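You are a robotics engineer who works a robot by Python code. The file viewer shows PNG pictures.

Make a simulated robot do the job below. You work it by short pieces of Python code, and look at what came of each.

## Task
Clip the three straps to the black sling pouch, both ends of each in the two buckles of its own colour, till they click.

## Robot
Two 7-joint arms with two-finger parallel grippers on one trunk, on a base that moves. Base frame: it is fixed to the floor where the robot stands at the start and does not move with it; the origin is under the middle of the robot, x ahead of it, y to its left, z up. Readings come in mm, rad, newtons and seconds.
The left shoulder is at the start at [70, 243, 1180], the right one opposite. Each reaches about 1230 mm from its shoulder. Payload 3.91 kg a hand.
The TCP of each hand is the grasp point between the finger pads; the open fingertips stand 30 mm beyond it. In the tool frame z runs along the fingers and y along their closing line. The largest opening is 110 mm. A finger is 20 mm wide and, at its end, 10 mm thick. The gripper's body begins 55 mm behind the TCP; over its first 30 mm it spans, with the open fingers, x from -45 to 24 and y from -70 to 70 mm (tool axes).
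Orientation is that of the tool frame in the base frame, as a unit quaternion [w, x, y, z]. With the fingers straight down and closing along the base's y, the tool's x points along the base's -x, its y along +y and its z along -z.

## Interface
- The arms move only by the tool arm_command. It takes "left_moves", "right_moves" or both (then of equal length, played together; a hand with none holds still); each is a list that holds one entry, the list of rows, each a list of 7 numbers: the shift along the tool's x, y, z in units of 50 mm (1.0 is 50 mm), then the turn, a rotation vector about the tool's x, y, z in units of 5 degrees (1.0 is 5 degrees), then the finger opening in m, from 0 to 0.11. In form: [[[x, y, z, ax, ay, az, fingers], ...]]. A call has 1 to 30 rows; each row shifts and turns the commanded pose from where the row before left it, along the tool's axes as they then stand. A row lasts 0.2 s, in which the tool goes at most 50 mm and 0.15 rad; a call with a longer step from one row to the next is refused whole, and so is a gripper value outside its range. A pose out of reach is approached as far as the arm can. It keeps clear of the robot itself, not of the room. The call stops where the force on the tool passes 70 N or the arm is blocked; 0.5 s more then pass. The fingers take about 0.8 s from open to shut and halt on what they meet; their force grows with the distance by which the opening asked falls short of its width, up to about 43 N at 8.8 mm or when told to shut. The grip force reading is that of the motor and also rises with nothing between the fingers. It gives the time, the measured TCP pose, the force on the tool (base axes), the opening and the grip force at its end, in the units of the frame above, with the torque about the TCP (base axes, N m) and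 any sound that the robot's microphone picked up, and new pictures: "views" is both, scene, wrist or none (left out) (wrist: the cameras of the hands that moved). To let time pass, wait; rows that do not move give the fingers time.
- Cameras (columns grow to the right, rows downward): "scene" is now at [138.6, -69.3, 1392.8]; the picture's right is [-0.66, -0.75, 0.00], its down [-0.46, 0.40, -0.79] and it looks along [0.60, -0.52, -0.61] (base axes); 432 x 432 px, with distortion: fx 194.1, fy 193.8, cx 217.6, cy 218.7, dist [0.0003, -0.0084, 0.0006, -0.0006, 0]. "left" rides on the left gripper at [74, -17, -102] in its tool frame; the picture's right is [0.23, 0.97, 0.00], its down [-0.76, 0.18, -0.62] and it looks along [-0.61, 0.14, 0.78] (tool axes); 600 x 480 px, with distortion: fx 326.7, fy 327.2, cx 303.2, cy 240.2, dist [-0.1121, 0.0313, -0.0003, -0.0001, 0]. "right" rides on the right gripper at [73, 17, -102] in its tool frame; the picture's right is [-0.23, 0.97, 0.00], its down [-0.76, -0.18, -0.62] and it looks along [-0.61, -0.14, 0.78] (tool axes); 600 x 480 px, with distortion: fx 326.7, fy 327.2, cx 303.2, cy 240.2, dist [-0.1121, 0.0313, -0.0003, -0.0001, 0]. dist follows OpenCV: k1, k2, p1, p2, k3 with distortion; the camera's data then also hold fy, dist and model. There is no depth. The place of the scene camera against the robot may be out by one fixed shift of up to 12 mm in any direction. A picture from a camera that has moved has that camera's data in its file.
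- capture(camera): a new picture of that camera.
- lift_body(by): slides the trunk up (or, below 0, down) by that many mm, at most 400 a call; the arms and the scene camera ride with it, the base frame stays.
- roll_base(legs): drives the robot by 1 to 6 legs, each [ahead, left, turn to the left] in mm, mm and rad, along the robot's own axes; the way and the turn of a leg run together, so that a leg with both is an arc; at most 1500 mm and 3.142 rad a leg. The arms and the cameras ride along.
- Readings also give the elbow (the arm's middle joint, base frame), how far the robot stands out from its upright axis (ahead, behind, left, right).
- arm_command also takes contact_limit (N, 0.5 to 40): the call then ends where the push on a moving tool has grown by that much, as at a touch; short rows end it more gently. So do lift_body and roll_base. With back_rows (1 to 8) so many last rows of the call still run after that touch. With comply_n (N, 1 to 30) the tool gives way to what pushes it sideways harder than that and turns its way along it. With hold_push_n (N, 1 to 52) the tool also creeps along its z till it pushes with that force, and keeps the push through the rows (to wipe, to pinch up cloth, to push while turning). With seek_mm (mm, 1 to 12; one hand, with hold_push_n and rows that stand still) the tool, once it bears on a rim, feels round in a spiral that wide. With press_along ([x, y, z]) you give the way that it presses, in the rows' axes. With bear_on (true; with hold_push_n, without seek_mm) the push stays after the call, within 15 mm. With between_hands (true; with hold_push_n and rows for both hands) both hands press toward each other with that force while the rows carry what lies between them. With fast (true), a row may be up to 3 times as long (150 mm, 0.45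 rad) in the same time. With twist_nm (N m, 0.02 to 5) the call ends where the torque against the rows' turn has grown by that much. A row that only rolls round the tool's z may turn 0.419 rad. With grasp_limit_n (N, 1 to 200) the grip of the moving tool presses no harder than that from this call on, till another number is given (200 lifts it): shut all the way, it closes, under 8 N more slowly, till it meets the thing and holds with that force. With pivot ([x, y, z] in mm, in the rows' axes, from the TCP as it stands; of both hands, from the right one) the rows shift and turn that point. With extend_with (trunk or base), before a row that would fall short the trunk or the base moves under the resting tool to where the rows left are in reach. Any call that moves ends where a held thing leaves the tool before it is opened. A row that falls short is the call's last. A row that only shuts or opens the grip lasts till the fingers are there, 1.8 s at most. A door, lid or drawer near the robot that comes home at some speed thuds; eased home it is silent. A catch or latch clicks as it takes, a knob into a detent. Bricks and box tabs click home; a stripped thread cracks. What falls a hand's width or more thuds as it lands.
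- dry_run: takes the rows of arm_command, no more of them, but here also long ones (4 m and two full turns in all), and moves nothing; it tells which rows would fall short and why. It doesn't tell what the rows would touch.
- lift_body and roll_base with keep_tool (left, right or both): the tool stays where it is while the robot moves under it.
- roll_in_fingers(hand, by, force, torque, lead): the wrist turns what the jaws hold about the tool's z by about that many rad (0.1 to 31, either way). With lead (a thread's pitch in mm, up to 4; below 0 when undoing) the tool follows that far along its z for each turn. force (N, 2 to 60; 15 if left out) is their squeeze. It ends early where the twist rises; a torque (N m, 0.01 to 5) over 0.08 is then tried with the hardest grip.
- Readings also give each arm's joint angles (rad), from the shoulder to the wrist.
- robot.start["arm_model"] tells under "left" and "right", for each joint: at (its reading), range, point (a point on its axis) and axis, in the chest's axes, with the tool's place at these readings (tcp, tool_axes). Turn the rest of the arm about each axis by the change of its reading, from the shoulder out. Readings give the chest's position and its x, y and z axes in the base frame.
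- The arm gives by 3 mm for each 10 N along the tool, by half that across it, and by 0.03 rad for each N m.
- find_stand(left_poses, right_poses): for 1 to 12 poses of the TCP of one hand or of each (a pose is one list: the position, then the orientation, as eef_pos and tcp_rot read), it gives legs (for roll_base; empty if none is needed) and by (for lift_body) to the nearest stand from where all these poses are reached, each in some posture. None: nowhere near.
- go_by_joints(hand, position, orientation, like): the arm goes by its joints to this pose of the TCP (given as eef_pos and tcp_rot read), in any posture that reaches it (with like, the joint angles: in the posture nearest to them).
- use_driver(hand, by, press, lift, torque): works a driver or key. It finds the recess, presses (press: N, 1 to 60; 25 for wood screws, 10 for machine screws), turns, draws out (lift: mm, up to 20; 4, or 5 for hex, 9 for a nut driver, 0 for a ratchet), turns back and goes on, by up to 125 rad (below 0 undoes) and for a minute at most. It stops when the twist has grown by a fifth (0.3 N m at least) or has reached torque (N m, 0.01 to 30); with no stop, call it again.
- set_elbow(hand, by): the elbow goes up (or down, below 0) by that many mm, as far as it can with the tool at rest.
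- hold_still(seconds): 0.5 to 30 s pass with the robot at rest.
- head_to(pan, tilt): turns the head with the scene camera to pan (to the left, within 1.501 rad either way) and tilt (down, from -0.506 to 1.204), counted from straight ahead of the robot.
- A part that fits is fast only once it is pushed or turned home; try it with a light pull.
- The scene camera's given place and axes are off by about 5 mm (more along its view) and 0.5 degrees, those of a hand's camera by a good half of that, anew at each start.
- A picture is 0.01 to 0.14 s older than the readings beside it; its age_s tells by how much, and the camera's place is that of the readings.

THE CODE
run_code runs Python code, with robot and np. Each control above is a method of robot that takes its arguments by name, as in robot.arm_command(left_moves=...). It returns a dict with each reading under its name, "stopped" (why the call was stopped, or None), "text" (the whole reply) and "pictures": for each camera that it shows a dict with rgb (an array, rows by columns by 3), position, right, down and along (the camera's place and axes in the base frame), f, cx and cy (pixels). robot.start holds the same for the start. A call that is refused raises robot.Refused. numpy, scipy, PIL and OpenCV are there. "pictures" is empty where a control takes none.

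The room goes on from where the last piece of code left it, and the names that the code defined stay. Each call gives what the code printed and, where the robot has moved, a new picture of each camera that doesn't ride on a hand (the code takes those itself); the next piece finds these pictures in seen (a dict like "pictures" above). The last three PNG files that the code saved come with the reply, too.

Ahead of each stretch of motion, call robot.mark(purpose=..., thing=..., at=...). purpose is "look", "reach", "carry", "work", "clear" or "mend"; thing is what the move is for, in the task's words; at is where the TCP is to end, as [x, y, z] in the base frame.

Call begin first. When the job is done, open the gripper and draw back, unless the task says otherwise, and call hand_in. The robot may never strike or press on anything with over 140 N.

Request:
begin()

```text
The code runs in /workdir/runs/start0.
t: 0.0
left_eef_pos: [760.6, -100.0, 1106.0]
left_tcp_rot: [0.0, 0.0, 1.0, 0.001]
left_force: [0.2, 0.5, -0.3]
left_ft_torque: [-0.03, 0.0, -0.02]
left_grip_width: 109.9
left_gripper_force: 0.2
left_joint angles: [1.581, 0.3, -1.349, 1.628, -1.557, 1.791, -1.812]
left_elbow: [595.8, 364.4, 1194.8]
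right_eef_pos: [246.7, -768.9, 1039.5]
right_tcp_rot: [-0.001, 0.0, 1.0, 0.001]
right_force: [0.4, 0.5, 0.7]
right_ft_torque: [-0.02, 0.01, 0.03]
right_grip_width: 110.4
right_gripper_force: 0.0
right_joint angles: [1.698, 0.237, 1.499, 2.173, -1.689, -1.539, -2.414]
right_elbow: [582.9, -406.4, 1248.3]
trunk travel left (down, up): [-625.0, 315.0]
robot x, y, heading: [-0.2, 0.8, 0.007]
stands out: [815.0, 270.0, 446.0, 839.0]
chest position: [12.4, -4.0, 1179.3]
chest axes: [[1.0, 0.0, -0.0099], [0.0, 1.0, 0.003], [0.0099, -0.003, 0.9999]]
head pan, tilt: [-0.717, 0.648]
at 0 s; pictures: scene
```

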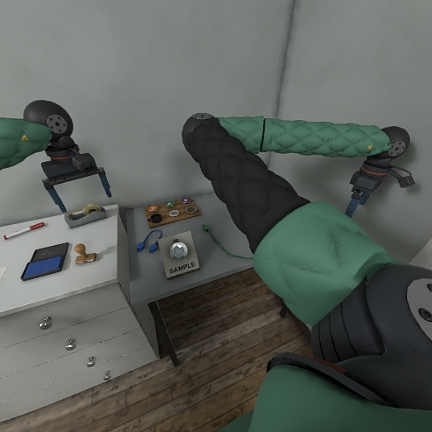

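```python
from PIL import Image
import json
print(robot.start.keys())
print(robot.start['text'] if 'text' in robot.start else '')
print(robot.start['arm_model'])
def save(p,name,scale=1):
    im=Image.fromarray(p['rgb'])
    if scale!=1: im=im.resize((int(im.width*scale),int(im.height*scale)),Image.LANCZOS)
    im.save(name)
P={}
for c in ['scene','left','right']:
    r=robot.capture(camera=c)
    p=r['pictures'][c]; P[c]=p
    print(c,{k:v for k,v in p.items() if k!='rgb'})
    save(p,c+'.png',2.5 if c=='scene' else 1.5)
```

```text
dict_keys(['stopped', 'text', 't', 'left_eef_pos', 'left_tcp_rot', 'left_force', 'left_ft_torque', 'left_grip_width', 'left_gripper_force', 'left_joint angles', 'left_elbow', 'right_eef_pos', 'right_tcp_rot', 'right_force', 'right_ft_torque', 'right_grip_width', 'right_gripper_force', 'right_joint angles', 'right_elbow', 'trunk travel left (down, up)', 'robot x, y, heading', 'stands out', 'chest position', 'chest axes', 'head pan, tilt', 'pictures', 'arm_model'])
t: 0.0
left_eef_pos: [760.6, -100.0, 1106.0]
left_tcp_rot: [0.0, 0.0, 1.0, 0.001]
left_force: [0.2, 0.5, -0.3]
left_ft_torque: [-0.03, 0.0, -0.02]
left_grip_width: 109.9
left_gripper_force: 0.2
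left_joint angles: [1.581, 0.3, -1.349, 1.628, -1.557, 1.791, -1.812]
left_elbow: [595.8, 364.4, 1194.8]
right_eef_pos: [246.7, -768.9, 1039.5]
right_tcp_rot: [-0.001, 0.0, 1.0, 0.001]
right_force: [0.4, 0.5, 0.7]
right_ft_torque: [-0.02, 0.01, 0.03]
right_grip_width: 110.4
right_gripper_force: 0.0
right_joint angles: [1.698, 0.237, 1.499, 2.173, -1.689, -1.539, -2.414]
right_elbow: [582.9, -406.4, 1248.3]
trunk travel left (down, up): [-625.0, 315.0]
robot x, y, heading: [-0.2, 0.8, 0.007]
stands out: [815.0, 270.0, 446.0, 839.0]
chest position: [12.4, -4.0, 1179.3]
chest axes: [[1.0, 0.0, -0.0099], [0.0, 1.0, 0.003], [0.0099, -0.003, 0.9999]]
head pan, tilt: [-0.717, 0.648]
{'left': {'at': [1.5804, 0.3002, -1.34879, 1.62909, -1.55718, 1.79071, -1.81078], 'range': [[-1.15192, 2.96706], [-0.40143, 2.56563], [-2.56563, 2.56563], [0.03491, 2.51327], [-2.86234, 2.86234], [-2.00713, 2.00713], [-3.00197, 3.00197]], 'point': [[58.3, 159.4, 0.9], [58.3, 246.0, 0.6], [213.3, 294.0, 3.5], [585.4, 371.3, 18.7], [657.8, 229.0, 56.2], [735.1, -92.4, 133.2], [736.2, -92.6, 78.2]], 'axis': [[0.0, -1.0, 0.003], [-0.0195, 0.003, 0.9998], [-0.9551, -0.2957, -0.0178], [0.0841, -0.2132, -0.9734], [-0.2278, 0.9469, -0.2271], [0.9711, 0.2379, 0.0179], [-0.0196, 0.0046, 0.9998]], 'slides': [False, False, False, False, False, False, False], 'tcp': [738.9, -93.3, -56.7], 'tool_axes': [[-0.9998, -0.0002, -0.0196], [-0.0001, 1.0, -0.0046], [0.0196, -0.0046, -0.9998]]}, 'right': {'at': [1.6989, 0.23806, 1.49959, 2.17363, -1.68896, -1.53903, -2.41431], 'range': [[-1.15192, 2.96706], [-0.40143, 2.56563], [-2.56563, 2.56563], [0.03491, 2.51327], [-2.86234, 2.86234], [-2.00713, 2.00713], [-3.00197, 3.00197]], 'point': [[58.3, -152.4, 1.8], [58.3, -239.0, 2.0], [214.5, -277.2, 23.9], [569.9, -402.3, 76.3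], [475.1, -536.1, 74.4], [221.9, -761.8, 60.0], [223.0, -762.1, 5.0]], 'axis': [[0.0, -1.0, 0.003], [0.1376, -0.0029, -0.9905], [0.9625, -0.2354, 0.1344], [0.1206, -0.0721, -0.9901], [-0.7457, -0.6649, -0.0425], [-0.6649, 0.7468, -0.0162], [0.0188, -0.005, -0.9998]], 'slides': [False, False, False, False, False, False, False], 'tcp': [225.5, -762.8, -129.9], 'tool_axes': [[-0.9998, -0.0003, -0.0188], [-0.0002, 1.0, -0.005], [0.0188, -0.005, -0.9998]]}}
scene {'position': array([ 138.6,  -69.3, 1392.8]), 'right': array([-0.6567, -0.7541,  0.0043]), 'down': array([-0.4632,  0.3989, -0.7914]), 'along': array([ 0.5951, -0.5217, -0.6113]), 'f': 194.1, 'cx': 217.6, 'cy': 218.7, 'fy': 193.8, 'dist': array([ 0.0003, -0.0084,  0.0006, -0.0006,  0.    ]), 'model': 'radial', 'age_s': 0.049}
left {'position': array([ 687.5, -118.3, 1209.6]), 'right': array([-0.2271,  0.9739,  0.0021]), 'down': array([0.7609, 0.1761, 0.6246]), 'along': array([ 0.6078,  0.1435, -0.781 ]), 'f': 326.7, 'cx': 303.2, 'cy': 240.2, 'fy': 327.2, 'dist': array([-1.121e-01,  3.130e-02, -3.000e-04, -1.000e-04,  0.000e+00]), 'model': 'radial', 'age_s': 0.017}
right {'position': array([ 172. , -751.6, 1141.3]), 'right': array([ 2.266e-01,  9.740e-01, -3.000e-04]), 'down': array([ 0.7621, -0.1771,  0.6228]), 'along': array([ 0.6066, -0.1414, -0.7824]), 'f': 326.7, 'cx': 303.2, 'cy': 240.2, 'fy': 327.2, 'dist': array([-1.121e-01,  3.130e-02, -3.000e-04, -1.000e-04,  0.000e+00]), 'model': 'radial', 'age_s': 0.025}
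at 0 s; pictures: scene.png, left.png, right.png
```

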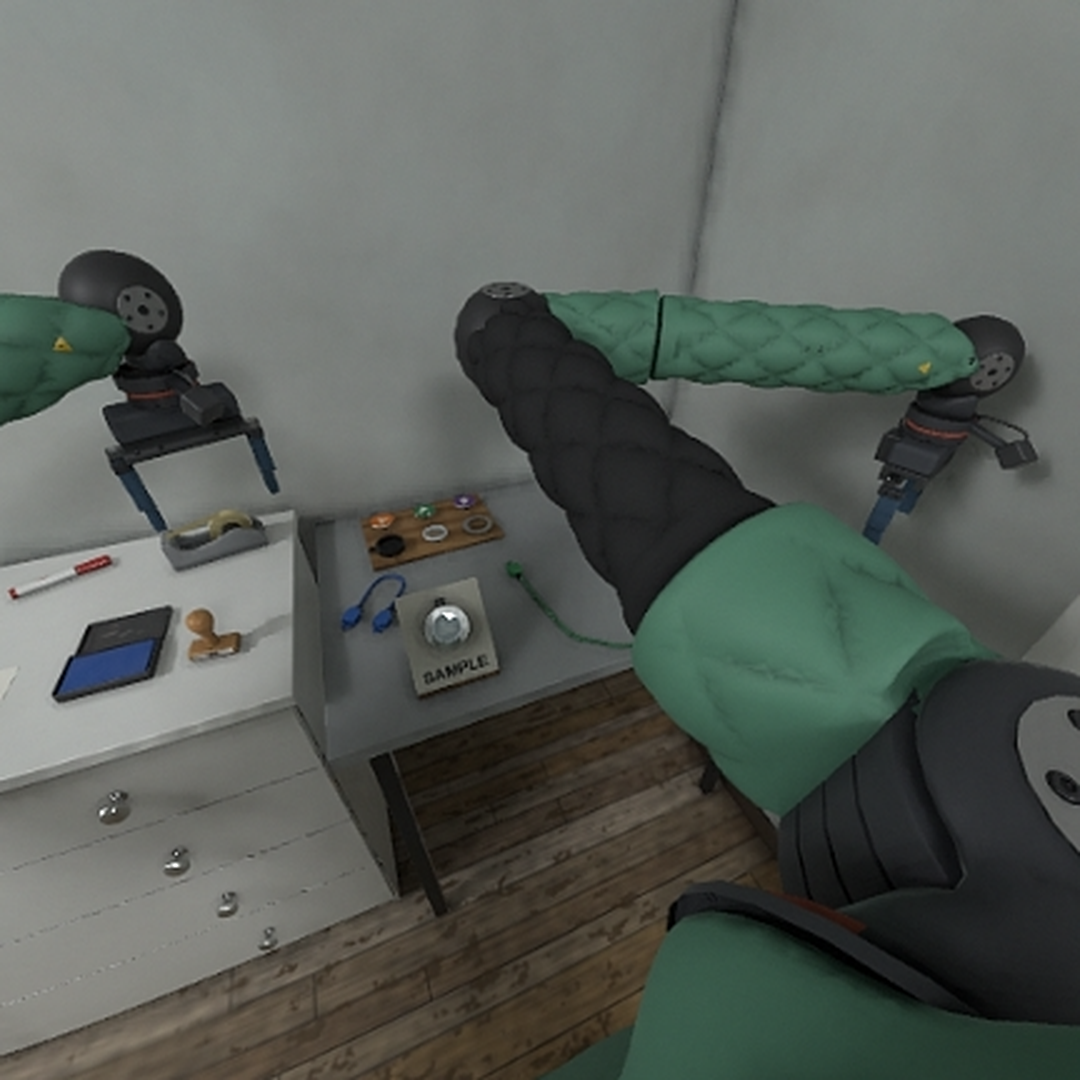

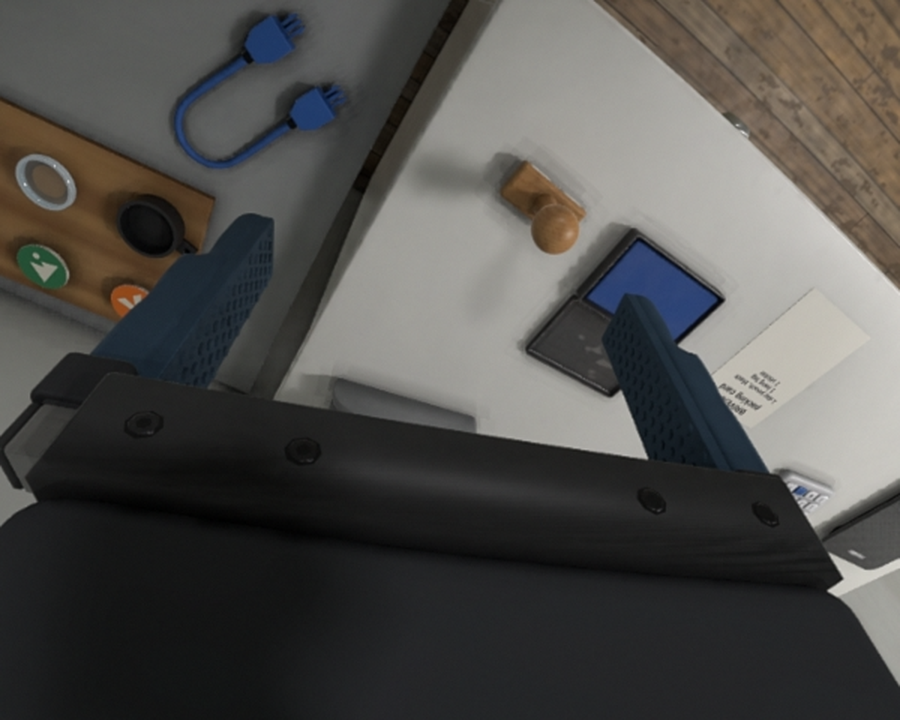

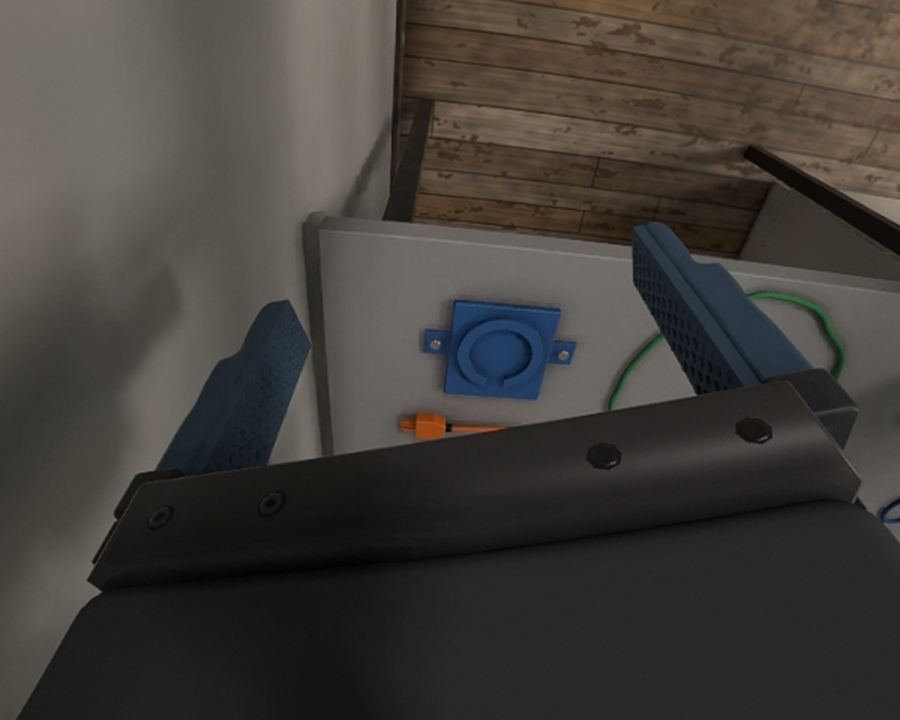

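```python
import cv2
from scipy.spatial.transform import Rotation as Rot
def KD(p):
    return np.array([[p['f'],0,p['cx']],[0,p.get('fy',p['f']),p['cy']],[0,0,1.]]),np.array(p.get('dist',np.zeros(5)),float)
def Rc(p): return np.array([p['right'],p['down'],p['along']],float)
def ray(p,u,v):
    K,D=KD(p)
    x=cv2.undistortPointsIter(np.array([[[u,v]]],float),K,D,None,None,(3,100,1e-10))[0,0]
    d=Rc(p).T@np.array([x[0],x[1],1.]); return np.array(p['position'],float),d/np.linalg.norm(d)
def onz(p,u,v,z):
    o,d=ray(p,u,v); return o+d*(z-o[2])/d[2]
def proj(p,X):
    K,D=KD(p); X=np.atleast_2d(np.array(X,float))
    Xc=(X-p['position'])@Rc(p).T
    uv,_=cv2.projectPoints(Xc,np.zeros(3),np.zeros(3),K,D); return uv[:,0]
def tri(obs):
    A=np.zeros((3,3));b=np.zeros(3);rs=[]
    for p,u,v in obs:
        o,d=ray(p,u,v);M=np.eye(3)-np.outer(d,d);A+=M;b+=M@o;rs.append((o,M))
    X=np.linalg.solve(A,b); return X,[round(float(np.linalg.norm(M@(X-o))),1) for o,M in rs]
def crop(p,box,name,scale=4,gamma=1.0,grid=0):
    a=p['rgb'].astype(float)
    if gamma!=1: a=255*(a/255)**gamma
    im=Image.fromarray(a.clip(0,255).astype(np.uint8)).crop(box)
    im=im.resize((int(im.width*scale),int(im.height*scale)),Image.BICUBIC)
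    if grid:
        from PIL import ImageDraw
        d=ImageDraw.Draw(im)
        for x in range((box[0]//grid+1)*grid,box[2],grid):
            X=(x-box[0]+.5)*scale; d.line([(X,0),(X,8)],fill=(255,255,0)); d.text((X+2,8),str(x),fill=(255,255,0))
        for y in range((box[1]//grid+1)*grid,box[3],grid):
            Y=(y-box[1]+.5)*scale; d.line([(0,Y),(8,Y)],fill=(255,255,0)); d.text((10,Y-5),str(y),fill=(255,255,0))
    im.save(name)
np.set_printoptions(precision=1,suppress=True)
# blue plugs, green badge
print(tri([(P['scene'],350/2.5,617/2.5),(P['left'],314/1.5,108/1.5)]))
print(tri([(P['scene'],383/2.5,621/2.5),(P['left'],270/1.5,40/1.5)]))
print(tri([(P['scene'],425/2.5,510/2.5),(P['left'],43/1.5,266/1.5)]))
print(tri([(P['scene'],200/2.5,620/2.5),(P['left'],556/1.5,229/1.5)]))
crop(P['scene'],(110,170,290,320),'a.png',6,grid=20)
```

```text
(array([ 787.3, -205.2,  796.1]), [2.4, 2.4])
(array([ 746.4, -243.3,  792.1]), [1.6, 1.6])
(array([ 974.7, -457.6,  809.7]), [0.6, 0.6])
(array([802.9, -20.4, 900.7]), [0.4, 0.4])
at 0 s; pictures: a.png
```

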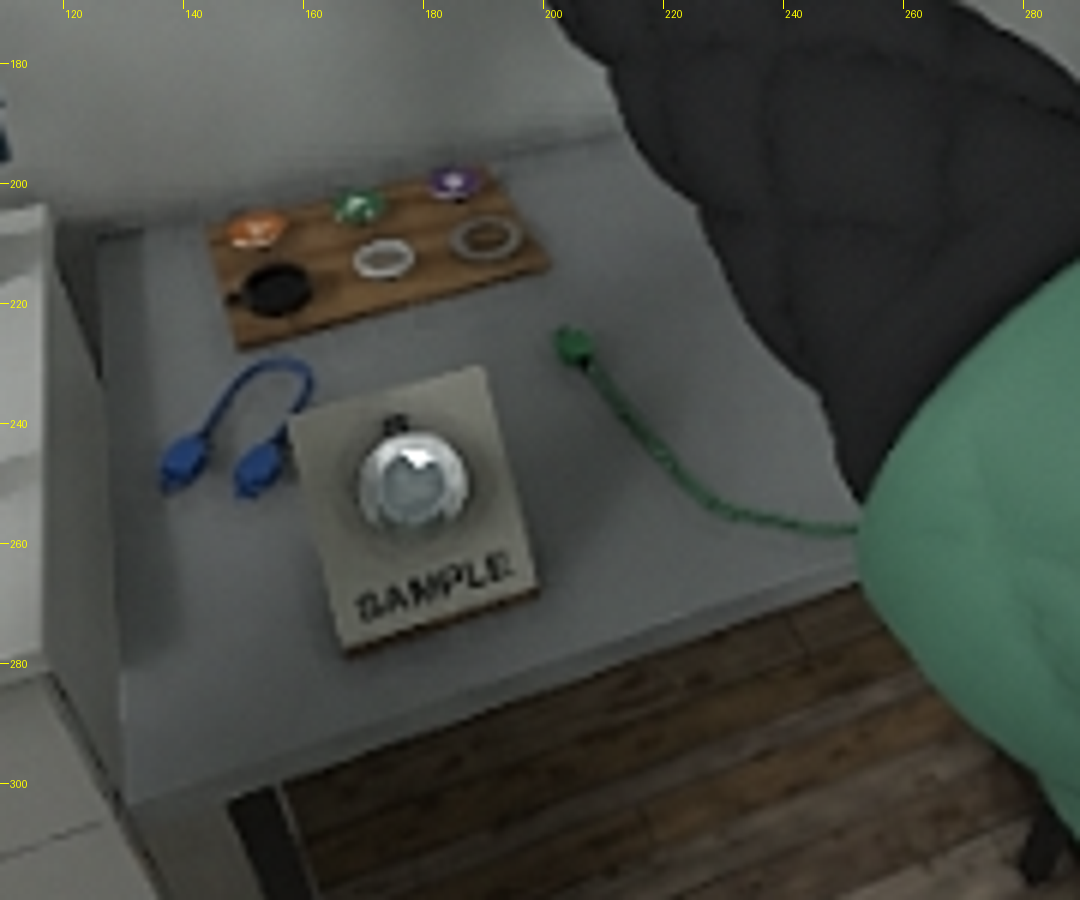

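```python
s=P['scene']
for n,(u,v) in dict(fl=(130,303),bl=(126,208),fr=(252,264),br=(212,191),g1=(205,227),g2=(230,255),g3=(252,258),samp=(178,251)).items(): print(n,onz(s,u,v,785))
r=P['right']
for n,(u,v) in dict(c1=(320,228),c2=(331,450),c3=(898,292),jig=(500,350),orange=(428,427),g=(612,405),g2=(838,370),g3=(780,296)).items(): print(n,onz(r,u/1.5,v/1.5,785))
robot.mark(purpose='look',thing='black sling pouch',at=[760.6,-100,1106])
o=robot.head_to(pan=0.35,tilt=0.6)
P['scene2']=o['pictures']['scene']; save(P['scene2'],'scene.png',2.5)
print(o['text'])
```

```text
fl [576.6 -74.4 785. ]
bl [1131.6 -270.   785. ]
fr [ 421.6 -498.8  785. ]
br [ 968.4 -748.7  785. ]
g1 [ 720.4 -498.4  785. ]
g2 [ 512.  -465.7  785. ]
g3 [ 441.9 -522.2  785. ]
samp [ 671.1 -315.6  785. ]
c1 [ 297.1 -888.1  785. ]
c2 [ 540.2 -977.4  785. ]
c3 [ 462.3 -408.9  785. ]
jig [ 445.9 -773.   785. ]
orange [ 528.5 -863.4  785. ]
g [ 540.8 -673.6  785. ]
g2 [ 548.  -442.3  785. ]
g3 [ 442.8 -520.8  785. ]
t: 1.7
left_eef_pos: [760.7, -99.8, 1105.8]
left_tcp_rot: [-0.001, 0.0, 1.0, 0.001]
left_force: [0.5, -0.3, 0.1]
left_ft_torque: [-0.03, -0.02, 0.0]
left_grip_width: 109.9
left_gripper_force: 0.0
left_joint angles: [1.581, 0.3, -1.349, 1.628, -1.557, 1.792, -1.812]
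left_elbow: [595.8, 364.4, 1194.8]
right_eef_pos: [246.4, -768.6, 1039.6]
right_tcp_rot: [-0.001, 0.0, 1.0, 0.001]
right_force: [0.2, 0.0, 0.2]
right_ft_torque: [0.01, 0.04, -0.03]
right_grip_width: 110.4
right_gripper_force: 0.1
right_joint angles: [1.698, 0.237, 1.499, 2.173, -1.691, -1.539, -2.414]
right_elbow: [582.9, -406.4, 1248.3]
trunk travel left (down, up): [-625.0, 315.0]
robot x, y, heading: [-0.2, 0.8, 0.007]
stands out: [815.0, 270.0, 446.0, 839.0]
chest position: [12.4, -4.0, 1179.3]
chest axes: [[1.0, 0.0, -0.0099], [0.0, 1.0, 0.0029], [0.0099, -0.0029, 0.9999]]
head pan, tilt: [0.349, 0.599]
at 2 s; pictures: scene, scene.png
```

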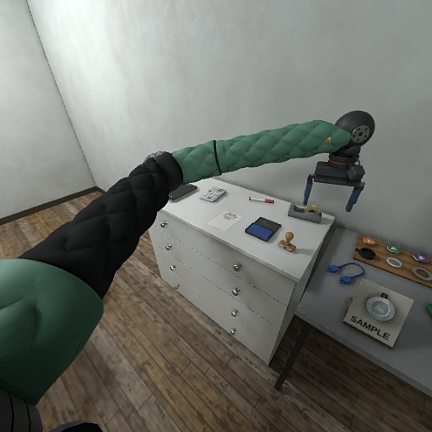

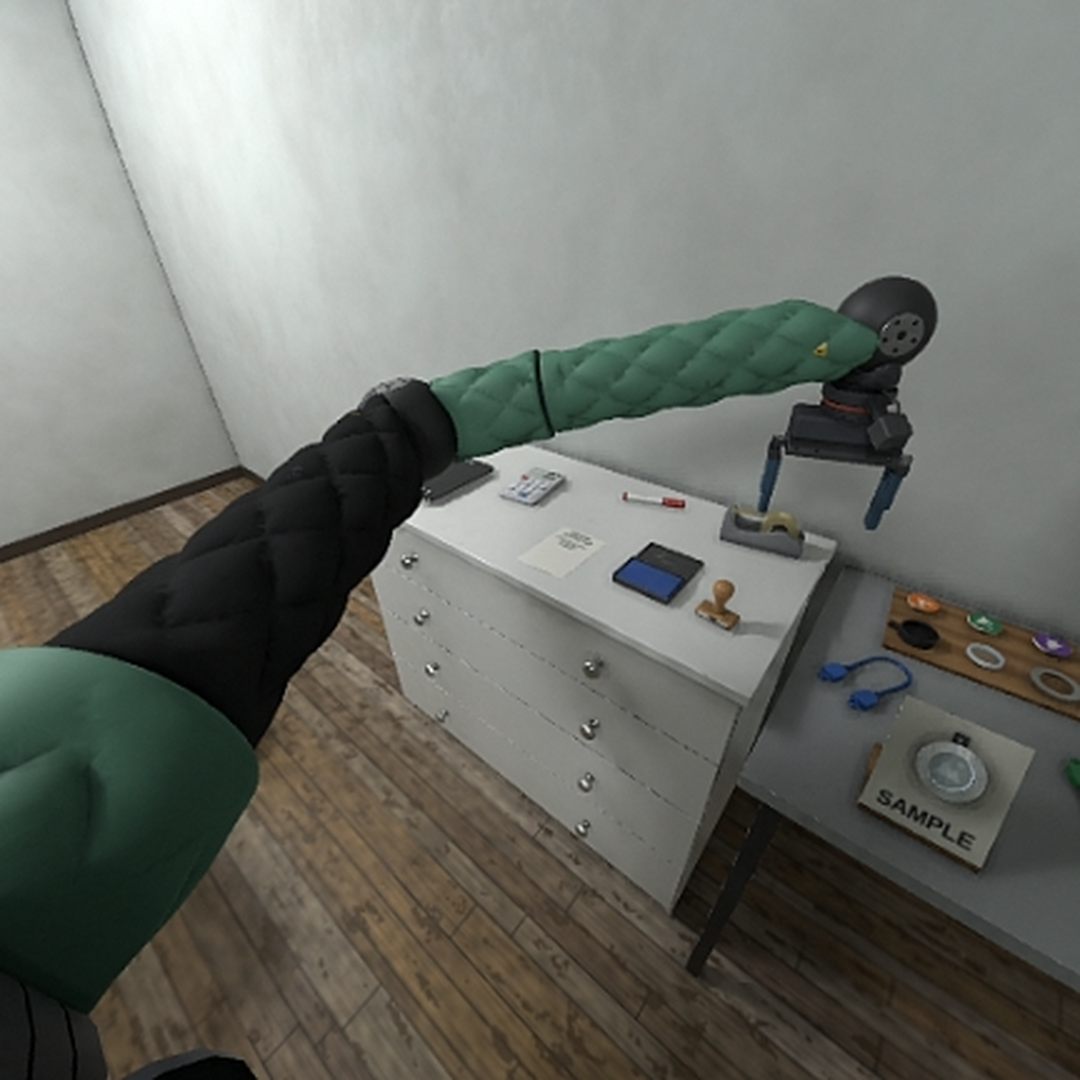

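```python
from scipy.spatial.transform import Slerp
S={}
def upd(o):
    for k,v in o.items():
        if k not in('pictures','text'): S[k]=v
    return o
upd(o)
def q2R(q): return Rot.from_quat([q[1],q[2],q[3],q[0]])
def R2q(R):
    q=R.as_quat(); return [q[3],q[0],q[1],q[2]]
def pose(h): return np.array(S[h+'_eef_pos'],float),q2R(S[h+'_tcp_rot'])
R0=q2R([0,0,1,0])
def down(yaw,pitch=0,roll=0):
    # yaw: way the hand camera looks (tool -x); pitch>0: fingers lean toward that way
    return Rot.from_euler('z',yaw)*Rot.from_euler('y',-pitch)*Rot.from_euler('x',roll)*R0
def rows_from(poses,p,R):
    rows=[]
    for (p2,R2,g) in poses:
        d=R.inv().apply(p2-p)/50; w=np.degrees((R.inv()*R2).as_rotvec())/5
        rows.append([*map(float,d),*map(float,w),float(g)]); p,R=p2,R2
    return rows
def path(p,R,g,wps,v=42,w=0.13,n=None,blend=25,ease=True):
    # wps: list of (pos,R,grip mm); returns smooth list of poses
    P_=[np.array(p,float)]+[np.array(a[0],float) for a in wps]; Rs=[R]+[a[1] for a in wps]; G=[g]+[a[2] for a in wps]
    T=[0]
    for i in range(len(wps)):
        T.append(T[-1]+max(np.linalg.norm(P_[i+1]-P_[i])/v,(Rs[i].inv()*Rs[i+1]).magnitude()/w,1e-3))
    T=np.array(T); sl=Slerp(T,Rot.concatenate(Rs)); P_=np.array(P_)
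    N=n or int(np.ceil(T[-1]+(1.2 if ease else 0)))
    if ease and N>=3:
        sp=np.ones(N); sp[0]=0.55; sp[-1]=0.35
        if N>=5: sp[-2]=0.9
    else: sp=np.ones(N)
    ts=np.cumsum(sp)/sp.sum()*T[-1]; ts=np.minimum(ts,T[-1])
    out=[]
    for t in ts:
        out.append((np.array([np.interp(t,T,P_[:,k]) for k in range(3)]),sl(t),float(np.clip(np.interp(t,T,G)/1000,0,0.11))))
    return out
GR={'left':110.,'right':110.}
def plan(h,wps,**kw):
    p,R=pose(h); return rows_from(path(p,R,GR[h],wps,**kw),p,R)
def brief(o,hs=('left','right')):
    print('stopped:',o.get('stopped'),'t',o.get('t'))
    for h in hs:
        if h+'_eef_pos' in o:
            print(h,o[h+'_eef_pos'],o[h+'_tcp_rot'],'F',o[h+'_force'],'T',o[h+'_ft_torque'],'w',o[h+'_grip_width'],'gf',o[h+'_gripper_force'],'elb',o[h+'_elbow'])
    known=('t:','left_','right_','trunk','robot x','stands','chest','head')
    for l in o['text'].split('\n'):
        if not l.startswith(known): print('  |',l)
def move(h,wps,views=None,pk={},**kw):
    rows=plan(h,wps,**pk)
    a={h+'_moves':[rows]}
    if views: a['views']=views
    o=upd(robot.arm_command(**a,**kw)); GR[h]=wps[-1][2]; brief(o,(h,)); return o
def dry(h,wps,**pk):
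    rows=plan(h,wps,**pk); o=robot.dry_run(**{h+'_moves':[rows]}); print(len(rows),o['text']); return o
def cap(c,name=None,scale=1.5,gamma=1.0):
    o=robot.capture(camera=c); p=o['pictures'][c]
    if name: P[name]=p; crop(p,(0,0,p['rgb'].shape[1],p['rgb'].shape[0]),name+'.png',scale,gamma,grid=50)
    return p
TH=-0.33
nn=np.array([np.cos(TH),np.sin(TH),0]); tt=np.array([-np.sin(TH),np.cos(TH),0])
def W(n,t,z): return n*nn+t*tt+np.array([0,0,z])
def NT(X): return np.array([X@nn,X@tt,X[2]])
tgt=W(730,-430,1110); print(tgt)
dry('right',[(tgt,down(TH),110)])
```

```text
[ 551.3 -643.3 1110. ]
10 every row is in reach
at 2 s; pictures: scene
```

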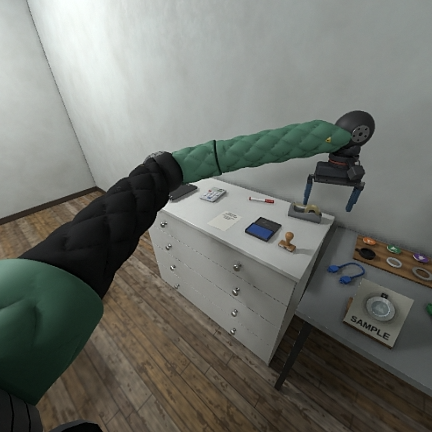

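```python
robot.mark(purpose='look',thing='black sling pouch',at=list(tgt))
o=move('right',[(tgt,down(TH),110)])
o=upd(robot.head_to(pan=-0.65,tilt=0.65))
cap('right','r1'); cap('scene','s3',2.5)
```

```text
stopped: None t 5.4
right [548.2, -641.3, 1112.5] [-0.001, 0.164, 0.986, 0.0] F [0.0, 0.1, -0.1] T [0.01, 0.02, 0.0] w 110.4 gf 0.0 elb [593.0, -146.9, 1291.4]
  | right joints allow a turn about the tool's z of: [0.175, -2.269]
at 7 s; pictures: scene, r1.png, s3.png
```

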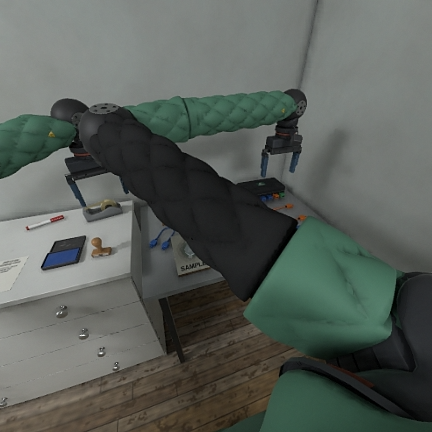

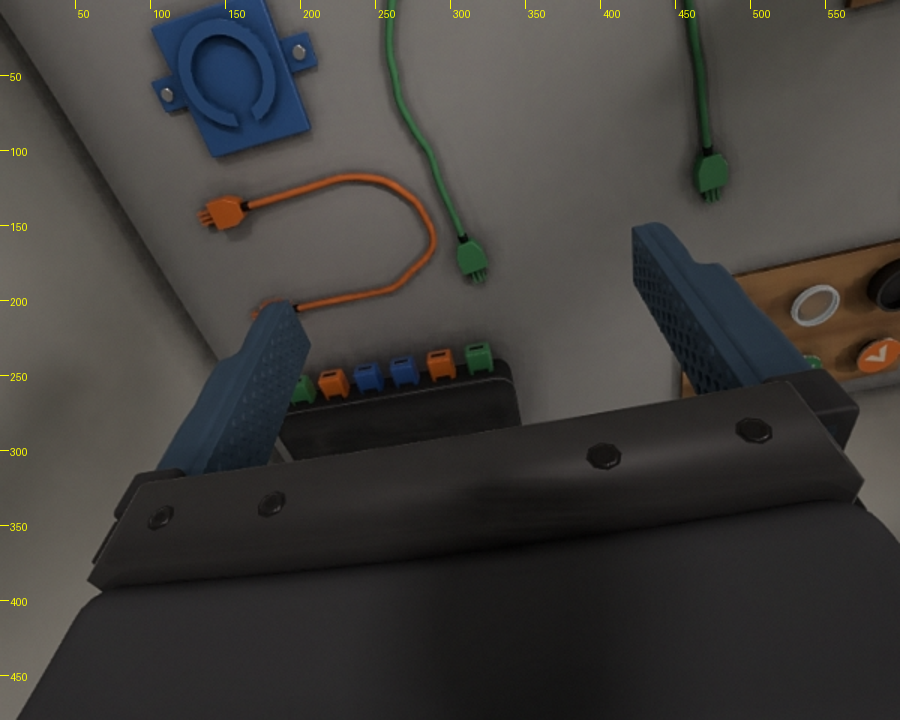

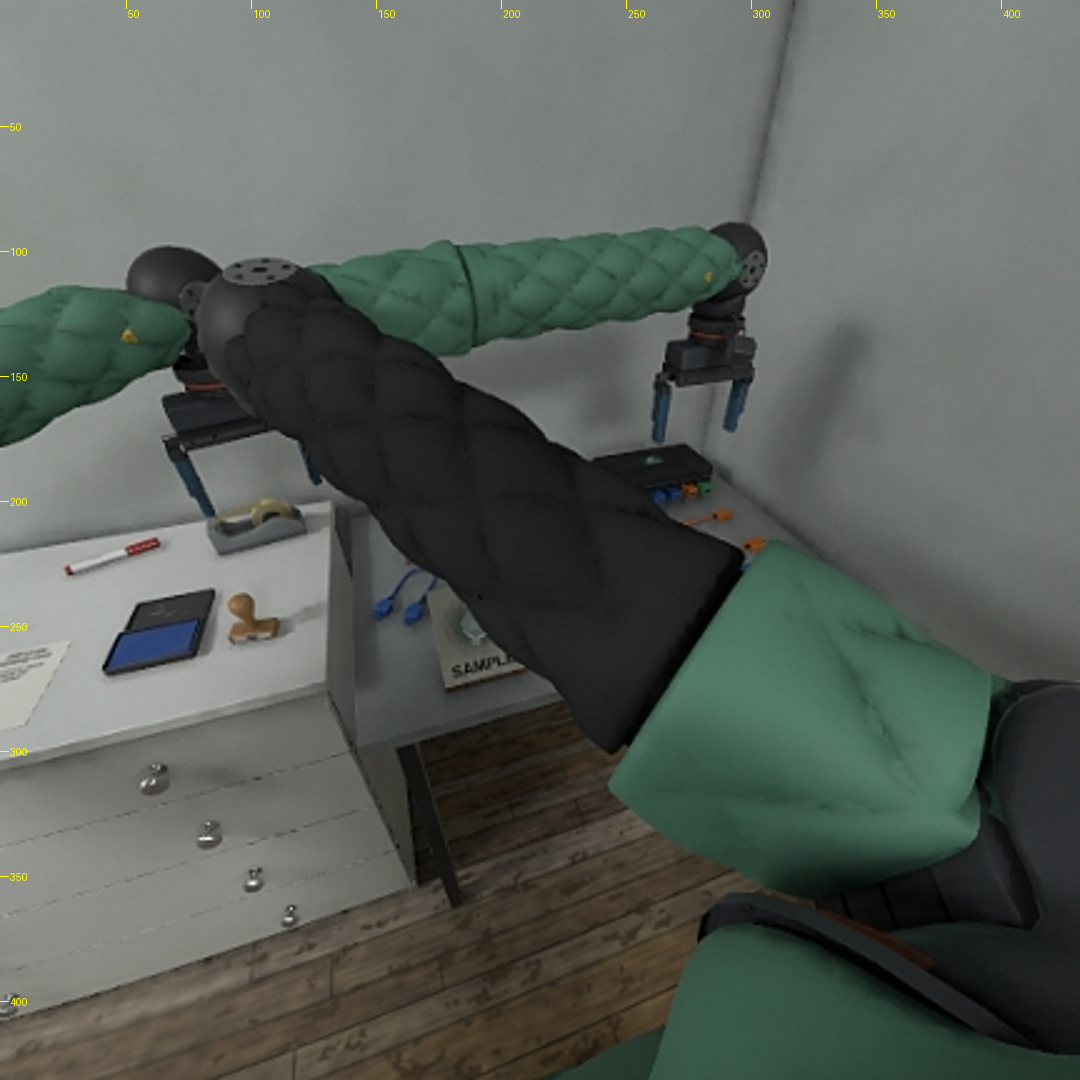

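```python
p=P['r1']
crop(p,(160,190,360,310),'a.png',6,0.6,grid=10)
crop(p,(120,100,340,220),'b.png',5,0.7,grid=10)
crop(P['s3'],(230,165,320,230),'c.png',10,0.6,grid=10)
for n,(u,v) in dict(g1=(302,390),o1=(333,383),b1=(369,377),b2=(404,371),o2=(441,364),g2=(479,357),oA=(226,212),oB=(280,312),gA=(472,258),gB=(711,172),jig=(228,78)).items(): print(n,onz(p,u/1.5,v/1.5,795),NT(onz(p,u/1.5,v/1.5,795)))
print(tri([(p,226/1.5,212/1.5),(P['right'],430/1.5,427/1.5)]))
print(tri([(p,166/1.5,95/1.5),(P['right'],436/1.5,344/1.5)]))
print(tri([(p,299/1.5,52/1.5),(P['right'],563/1.5,355/1.5)]))
print(S['right_joint angles'])
```

```text
g1 [ 711.7 -953.   795. ] [ 982.1 -671.   795. ]
o1 [ 722.7 -914.6  795. ] [ 980.1 -631.1  795. ]
b1 [ 737.5 -873.6  795. ] [ 980.8 -587.5  795. ]
b2 [ 751.3 -834.8  795. ] [ 981.3 -546.3  795. ]
o2 [ 764.8 -794.3  795. ] [ 980.9 -503.6  795. ]
g2 [ 778.5 -753.8  795. ] [ 980.7 -460.9  795. ]
oA [ 512.9 -863.8  795. ] [ 765.1 -651.   795. ]
oB [ 619.2 -897.7  795. ] [ 876.7 -648.6  795. ]
gA [ 672.5 -699.6  795. ] [ 863.  -443.9  795. ]
gB [ 709.2 -479.3  795. ] [ 826.3 -223.6  795. ]
jig [ 435.8 -779.8  795. ] [ 665.  -596.5  795. ]
(array([ 511.9, -857.1,  803.2]), [1.4, 1.4])
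(array([ 416. , -826.5,  800.5]), [1.6, 1.6])
(array([ 453.7, -719. ,  799.1]), [0.8, 0.8])
[1.768, -0.251, 1.503, 2.0, -1.784, -1.597, -1.429]
at 7 s; pictures: a.png, b.png, c.png
```

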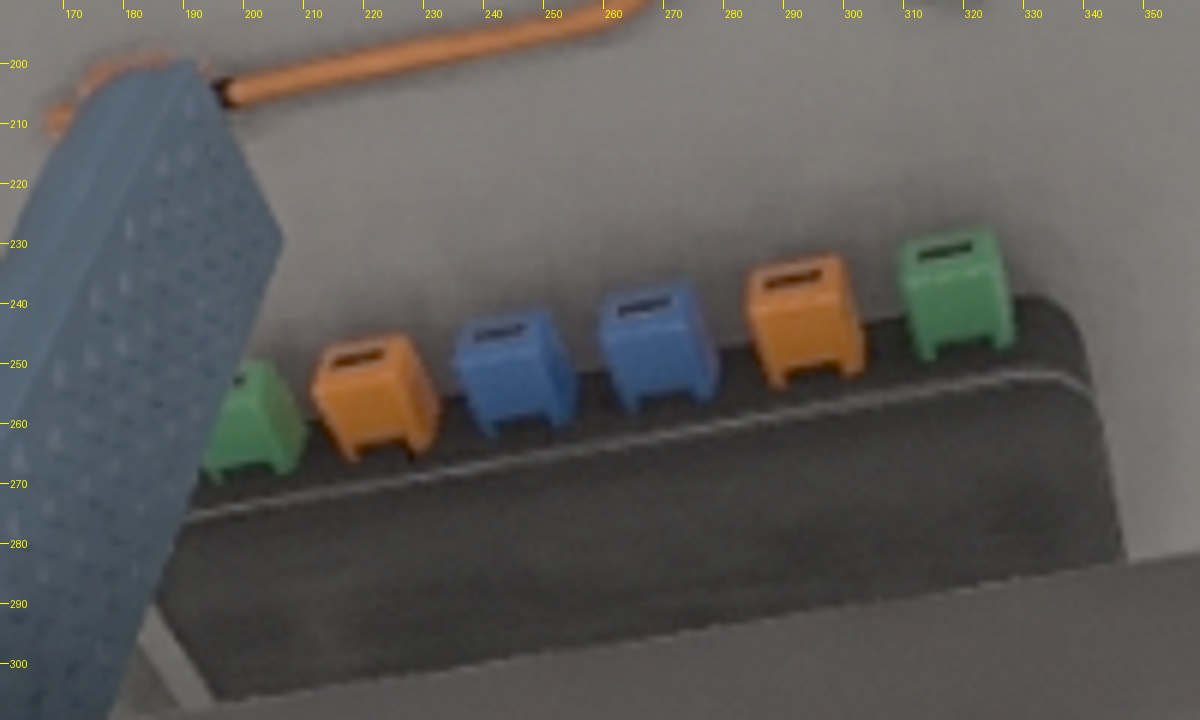

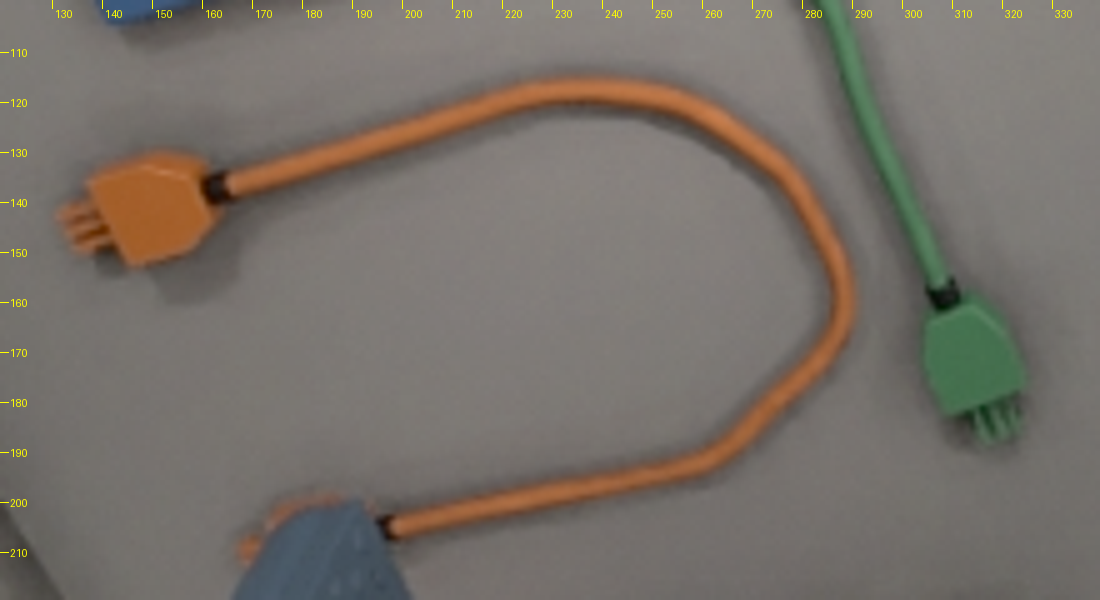

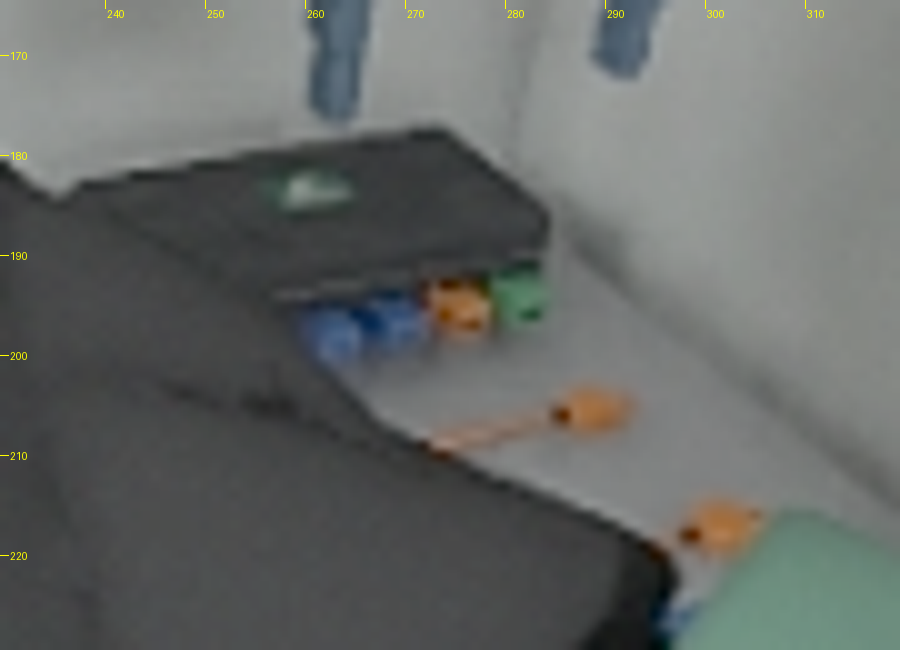

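```python
from scipy.optimize import least_squares
AM=robot.start['arm_model']
def chest(n=None,t=None,head=None,z=None):
    if n is None: return np.array(S['chest position'],float),np.array(S['chest axes'],float).T
    Rz=Rot.from_euler('z',head).as_matrix()
    return W(n,t,z)+Rz@np.array([12.4,-4,0]),Rz
def fk(h,q,ch):
    m=AM[h]; R=np.eye(3); p=np.zeros(3); pts=[]
    for i in range(7):
        a=np.array(m['axis'][i]); a=a/np.linalg.norm(a); c=np.array(m['point'][i])
        pts.append(R@c+p)
        Ri=Rot.from_rotvec(a*(q[i]-m['at'][i])).as_matrix()
        p=p+R@(c-Ri@c); R=R@Ri
    tcp=R@np.array(m['tcp'])+p; Rt=R@np.array(m['tool_axes']).T
    return ch[1]@tcp+ch[0],Rot.from_matrix(ch[1]@Rt),[ch[1]@x+ch[0] for x in pts]
def ik(h,pos,R,ch,q0,q3=None):
    lo,hi=np.array(AM[h]['range']).T
    def f(q):
        p,Rq,_=fk(h,q,ch)
        return np.r_[p-pos,(Rq*R.inv()).as_rotvec()*300,(q-q0)*0.3,0 if q3 is None else (q[2]-q3)*30]
    r=least_squares(f,np.clip(q0,lo+.03,hi-.03),bounds=(lo+.02,hi-.02))
    return r.x,np.linalg.norm(f(r.x)[:6]),fk(h,r.x,ch)[2]
print(fk('right',S['right_joint angles'],chest())[0],S['right_eef_pos'])
s3=P['s3']
# wall foot, pouch corners
for z in (825,835,845): print(z,[NT(onz(s3,u,v,z)) for u,v in[(273.5,177),(284.5,186),(237,183)]],NT(onz(p,338/1,254,z)))
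print('wall/table edge',[NT(onz(s3,u,v,790)) for u,v in[(290,189.5),(319,214)]],[NT(onz(p,u/1.5,v/1.5,790)) for u,v in[(30,60),(215,358)]])
print('chest',NT(onz(P['scene2'],745/2.5,700/2.5,850)),NT(onz(P['scene2'],836/2.5,545/2.5,850)))
L=P['left']
for n_,(u,v) in dict(b1=(314,108),b1tip=(343,96),b1cord=(290,123),b2=(270,40),b2tip=(300,22),b2cord=(246,58),loop=(185,140),board=(215,197),board2=(0,100)).items(): print(n_,NT(onz(L,u/1.5,v/1.5,798)))
for n_,(u,v) in dict(a=(158,238),b=(189.5,230.5),c=(199,267),d=(167,277.5)).items(): print('sample',NT(onz(P['scene'],u,v,820)))
print(tri([(P['scene'],158,238),(P['scene2'],905/2.5,697/2.5)]))
np.set_printoptions(precision=2,suppress=True)
ch=chest(180,-130,-0.75,1430)
q0=np.array([0.5,0.1,-0.2,1.3,0.2,-1.5,0])
for nm,X,yaw in[('oBhover',W(860,-600,950),TH-1.0),('oB',W(877,-649,825),TH-1.57),('oA',W(765,-651,825),TH-1.57),('g1',W(945,-665,835),TH),('g2',W(945,-460,835),TH),('blue',W(811,62,825),TH+2.2),('bluehi',W(811,-200,1050),TH+1),('gB',W(826,-224,825),TH)]:
    q,e,pts=ik('right',X,down(yaw),ch,q0,q3=-0.2); print(nm,q,round(e,1),NT(pts[3]))
```

```text
[ 538.5 -639.4 1121.3] [548.3, -641.5, 1112.3]
825 [array([1170., -743.,  825.]), array([1039., -741.,  825.]), array([1164.3, -477.4,  825. ])] [ 995.5 -434.9  825. ]
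835 [array([1152.2, -730.2,  835. ]), array([1023.5, -728.2,  835. ]), array([1146.6, -469.2,  835. ])] [ 986.7 -434.3  835. ]
845 [array([1134.4, -717.3,  845. ]), array([1008. , -715.4,  845. ]), array([1128.9, -461. ,  845. ])] [ 978.  -433.7  845. ]
wall/table edge [array([1042.4, -792.6,  790. ]), array([ 769.9, -782.7,  790. ])] [array([ 609.7, -748.8,  790. ]), array([ 918.5, -752.7,  790. ])]
chest [637.2 135.4 850. ] [1115.5  129.   850. ]
b1 [811.7  58.9 798. ]
b1tip [792.   74.8 798. ]
b1cord [831.9  46.7 798. ]
b2 [784.2  11.6 798. ]
b2tip [762.2  26.4 798. ]
b2cord [804.7  -0.  798. ]
loop [888.3 -24.9 798. ]
board [923.5  11.4 798. ]
board2 [ 933.9 -168.   798. ]
sample [809.1 -15.6 820. ]
sample [ 806.2 -153.3  820. ]
sample [ 597.5 -130.7  820. ]
sample [595.9 -14.3 820. ]
(array([ 639. , -236.4,  932.6]), [0.5, 0.5])
oBhover [ 0.47  0.05 -0.23  1.53  0.17 -1.99  0.83] 0.6 [ 396.71 -513.95  970.5 ]
oB [ 0.48  0.06 -0.2   1.26  0.15 -1.73  1.32] 0.0 [ 394.78 -521.91  971.82]
oA [ 0.29  0.17 -0.2   1.55  0.23 -1.81  1.35] 0.0 [ 285.16 -535.44  931.6 ]
g1 [ 0.63  0.03 -0.2   1.03  0.14 -1.66 -0.26] 0.0 [ 462.84 -530.71 1018.91]
g2 [ 0.48 -0.21 -0.2   1.2  -0.09 -1.73 -0.16] 0.0 [ 451.64 -385.71  984.68]
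blue [ 0.36 -0.38 -1.04  1.21  0.14 -1.71 -1.53] 3.8 [ 415.81 -249.92  980.7 ]
bluehi [ 0.76  0.07 -1.08  1.77  0.79 -1.99 -0.11] 3.6 [ 498.4  -547.93 1056.03]
gB [ 0.14 -0.38 -0.4   1.5  -0.29 -1.78 -0.01] 0.4 [ 330.34 -229.65  945.31]
at 7 s; pictures: none, as the robot has not moved
```

```python
c0=chest(); ch=(c0[0]+np.array([0,0,240]),c0[1])
qa,e,pts=ik('right',pose('right')[0],pose('right')[1],ch,np.array(S['right_joint angles']),q3=1.5); print(qa,e,NT(pts[3]))
hov=W(850,-570,960); Rh=down(TH-0.8)
qb,e,pts=ik('right',hov,Rh,ch,q0,q3=-0.3); print(qb,e,NT(pts[3]))
for s in np.linspace(0,1,9):
    X,R,pts=fk('right',qa+(qb-qa)*s,ch); print(NT(X),R.apply([0,0,1]),NT(pts[3]))
ch2=chest(200,-130,-0.62,1420)
for nm,X,yaw in[('oBhover',hov,TH-0.8),('oB',W(877,-649,825),TH-1.57),('oA',W(765,-651,825),TH-1.57),('g1',W(945,-665,835),TH),('g2',W(945,-460,835),TH),('blue',W(811,62,825),TH+2.5),('bluehi',W(811,-200,1050),TH+1),('gB',W(826,-224,825),TH)]:
    q,e,pts=ik('right',X,down(yaw),ch2,q0,q3=-0.3); print(nm,q,round(e,1),NT(pts[3]))
```

```text
[ 1.25 -0.25  1.5   1.98 -1.28 -1.68 -1.37] 0.0002632801928188166 [ 594.07   51.28 1256.17]
[ 0.15  1.25 -0.3   1.42  1.28 -1.39  1.07] 0.0011269656090760213 [ 369.75 -667.56 1251.74]
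[ 726.59 -429.21 1112.3 ] [-0.  0. -1.] [ 594.07   51.28 1256.17]
[ 789.87 -546.6  1187.7 ] [ 0.19 -0.32 -0.93] [ 611.02  -48.41 1191.96]
[ 848.27 -613.43 1280.72] [ 0.35 -0.54 -0.76] [ 604.94 -153.95 1138.82]
[ 908.78 -618.95 1353.88] [ 0.5  -0.62 -0.6 ] [ 579.77 -260.81 1102.72]
[ 966.56 -577.99 1371.54] [ 0.63 -0.56 -0.54] [ 540.84 -364.49 1087.78]
[1004.59 -523.59 1318.03] [ 0.66 -0.41 -0.62] [ 494.28 -460.74 1096.06]
[1002.65 -491.53 1206.34] [ 0.56 -0.25 -0.79] [ 446.38 -545.62 1127.64]
[ 949.47 -505.46 1072.57] [ 0.31 -0.11 -0.94] [ 403.12 -615.59 1180.7 ]
[ 850. -570.  960.] [-0. -0. -1.] [ 369.75 -667.56 1251.74]
oBhover [ 0.43  0.37 -0.38  1.73  0.53 -1.99  0.97] 0.5 [ 383.97 -629.45  976.27]
oB [ 0.4   0.32 -0.3   1.43  0.42 -1.74  1.52] 0.0 [ 380.76 -608.03  963.8 ]
oA [ 0.21  0.47 -0.3   1.69  0.52 -1.75  1.61] 0.0 [ 267.99 -650.25  955.51]
g1 [ 0.54  0.27 -0.3   1.23  0.39 -1.7  -0.11] 0.0 [ 449.96 -598.29  992.82]
g2 [ 0.43  0.02 -0.3   1.38  0.15 -1.8   0.01] 0.0 [ 450.38 -458.96  948.15]
blue [ 0.22 -0.38 -0.81  1.35 -0.09 -1.78 -1.94] 1.4 [ 392.63 -206.48  947.77]
bluehi [ 0.77  0.23 -1.06  1.9   0.87 -1.99  0.02] 3.2 [ 543.32 -582.96 1054.78]
gB [ 0.09 -0.34 -0.3   1.64 -0.3  -1.83 -0.02] 0.0 [ 334.17 -223.89  921.95]
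at 7 s; pictures: none, as the robot has not moved
```

```python
def ike(h,pos,R,ch,q0,elb):
    lo,hi=np.array(AM[h]['range']).T
    def f(q):
        p,Rq,pts=fk(h,q,ch)
        return np.r_[p-pos,(Rq*R.inv()).as_rotvec()*300,(pts[3]-elb)*0.02]
    r=least_squares(f,np.clip(q0,lo+.06,hi-.06),bounds=(lo+.05,hi-.05))
    return r.x,np.linalg.norm(f(r.x)[:6]),fk(h,r.x,ch)[2]
for dz in (240,280):
  ch=(c0[0]+np.array([0,0,dz]),c0[1])
  qa,e,pts=ik('right',pose('right')[0],pose('right')[1],ch,np.array(S['right_joint angles']),q3=1.5)
  qb,e,pts=ike('right',hov,Rh,ch,np.array([0.5,0.3,0.5,1.3,-0.2,-1.7,0.3]),W(430,-350,900)); print(qb,e,NT(pts[3]))
  for s in np.linspace(0,1,7):
    X,R,pts=fk('right',qa+(qb-qa)*s,ch); print(NT(X),R.apply([0,0,1]),NT(pts[3]))
ch2=chest(200,-130,-0.62,1450)
for nm,X,yaw in[('oBhover',hov,TH-0.8),('oB',W(877,-649,825),TH-1.57),('oA',W(765,-651,825),TH-1.57),('g1',W(945,-665,835),TH),('g2',W(945,-460,835),TH),('blue',W(811,62,825),TH+2.5),('bluehi',W(811,-200,1050),TH+1),('gB',W(826,-224,825),TH)]:
    q,e,pts=ike('right',X,down(yaw),ch2,q0,W(400,-400,800)); print(nm,q,round(e,1),NT(pts[3]))
```

```text
[ 0.31  0.52  0.58  1.42  0.25 -1.96  0.5 ] 0.24250829642427438 [ 398.11 -420.69  994.63]
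[ 726.59 -429.21 1112.3 ] [-0.  0. -1.] [ 594.07   51.28 1256.17]
[ 776.48 -496.76 1118.29] [ 0.11 -0.13 -0.98] [ 594.67  -20.44 1180.51]
[ 820.77 -543.6  1124.13] [ 0.2  -0.22 -0.96] [ 577.63  -97.76 1112.77]
[ 857.36 -567.02 1117.23] [ 0.25 -0.24 -0.94] [ 545.54 -178.7  1057.49]
[ 880.07 -571.94 1087.69] [ 0.24 -0.2  -0.95] [ 502.01 -261.06 1018.13]
[ 880.19 -568.87 1032.98] [ 0.16 -0.11 -0.98] [ 451.32 -342.5   996.9 ]
[ 850.07 -570.02  959.87] [ 0. -0. -1.] [ 398.11 -420.69  994.63]
[ 0.4   0.38  0.74  1.37 -0.   -1.91  0.32] 0.030125876849944663 [ 421.92 -346.29 1018.51]
[ 726.59 -429.21 1112.3 ] [-0.  0. -1.] [ 580.31   47.46 1258.31]
[ 773.33 -480.93 1110.33] [ 0.08 -0.09 -0.99] [ 577.57  -12.39 1196.88]
[ 813.76 -519.2  1105.59] [ 0.14 -0.15 -0.98] [ 562.99  -76.14 1141.16]
[ 845.82 -543.22 1091.38] [ 0.17 -0.16 -0.97] [ 538.04 -142.66 1093.7 ]
[ 865.73 -555.79 1062.66] [ 0.17 -0.14 -0.98] [ 504.64 -210.72 1056.54]
[ 868.63 -562.44 1017.9 ] [ 0.11 -0.08 -0.99] [ 465.1  -279.04 1031.19]
[ 849.98 -569.99  959.99] [ 0. -0. -1.] [ 421.92 -346.29 1018.51]
oBhover [ 0.39  0.33 -0.35  1.7   0.47 -1.96  0.91] 0.4 [ 376.37 -607.35  991.74]
oB [ 0.37 -0.05  0.18  1.38 -0.11 -1.75  1.11] 0.1 [ 428.41 -432.78  963.72]
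oA [ 0.19 -0.09  0.27  1.64 -0.14 -1.81  1.  ] 0.0 [ 346.88 -389.07  930.72]
g1 [ 0.51 -0.03  0.16  1.18 -0.1  -1.69 -0.43] 0.1 [ 488.36 -461.09 1000.76]
g2 [ 0.4  -0.08 -0.16  1.33 -0.01 -1.75 -0.11] 0.1 [ 450.01 -406.6   972.49]
blue [ 0.39 -0.25 -1.05  1.3   0.23 -1.7  -1.71] 0.1 [ 454.75 -288.49  983.89]
bluehi [ 0.74  0.23 -1.08  1.88  0.83 -1.96 -0.  ] 0.3 [ 532.53 -581.8  1074.32]
gB [ 0.24 -0.03 -0.63  1.59  0.13 -1.8   0.36] 0.0 [ 362.34 -395.01  935.48]
at 7 s; pictures: none, as the robot has not moved
```

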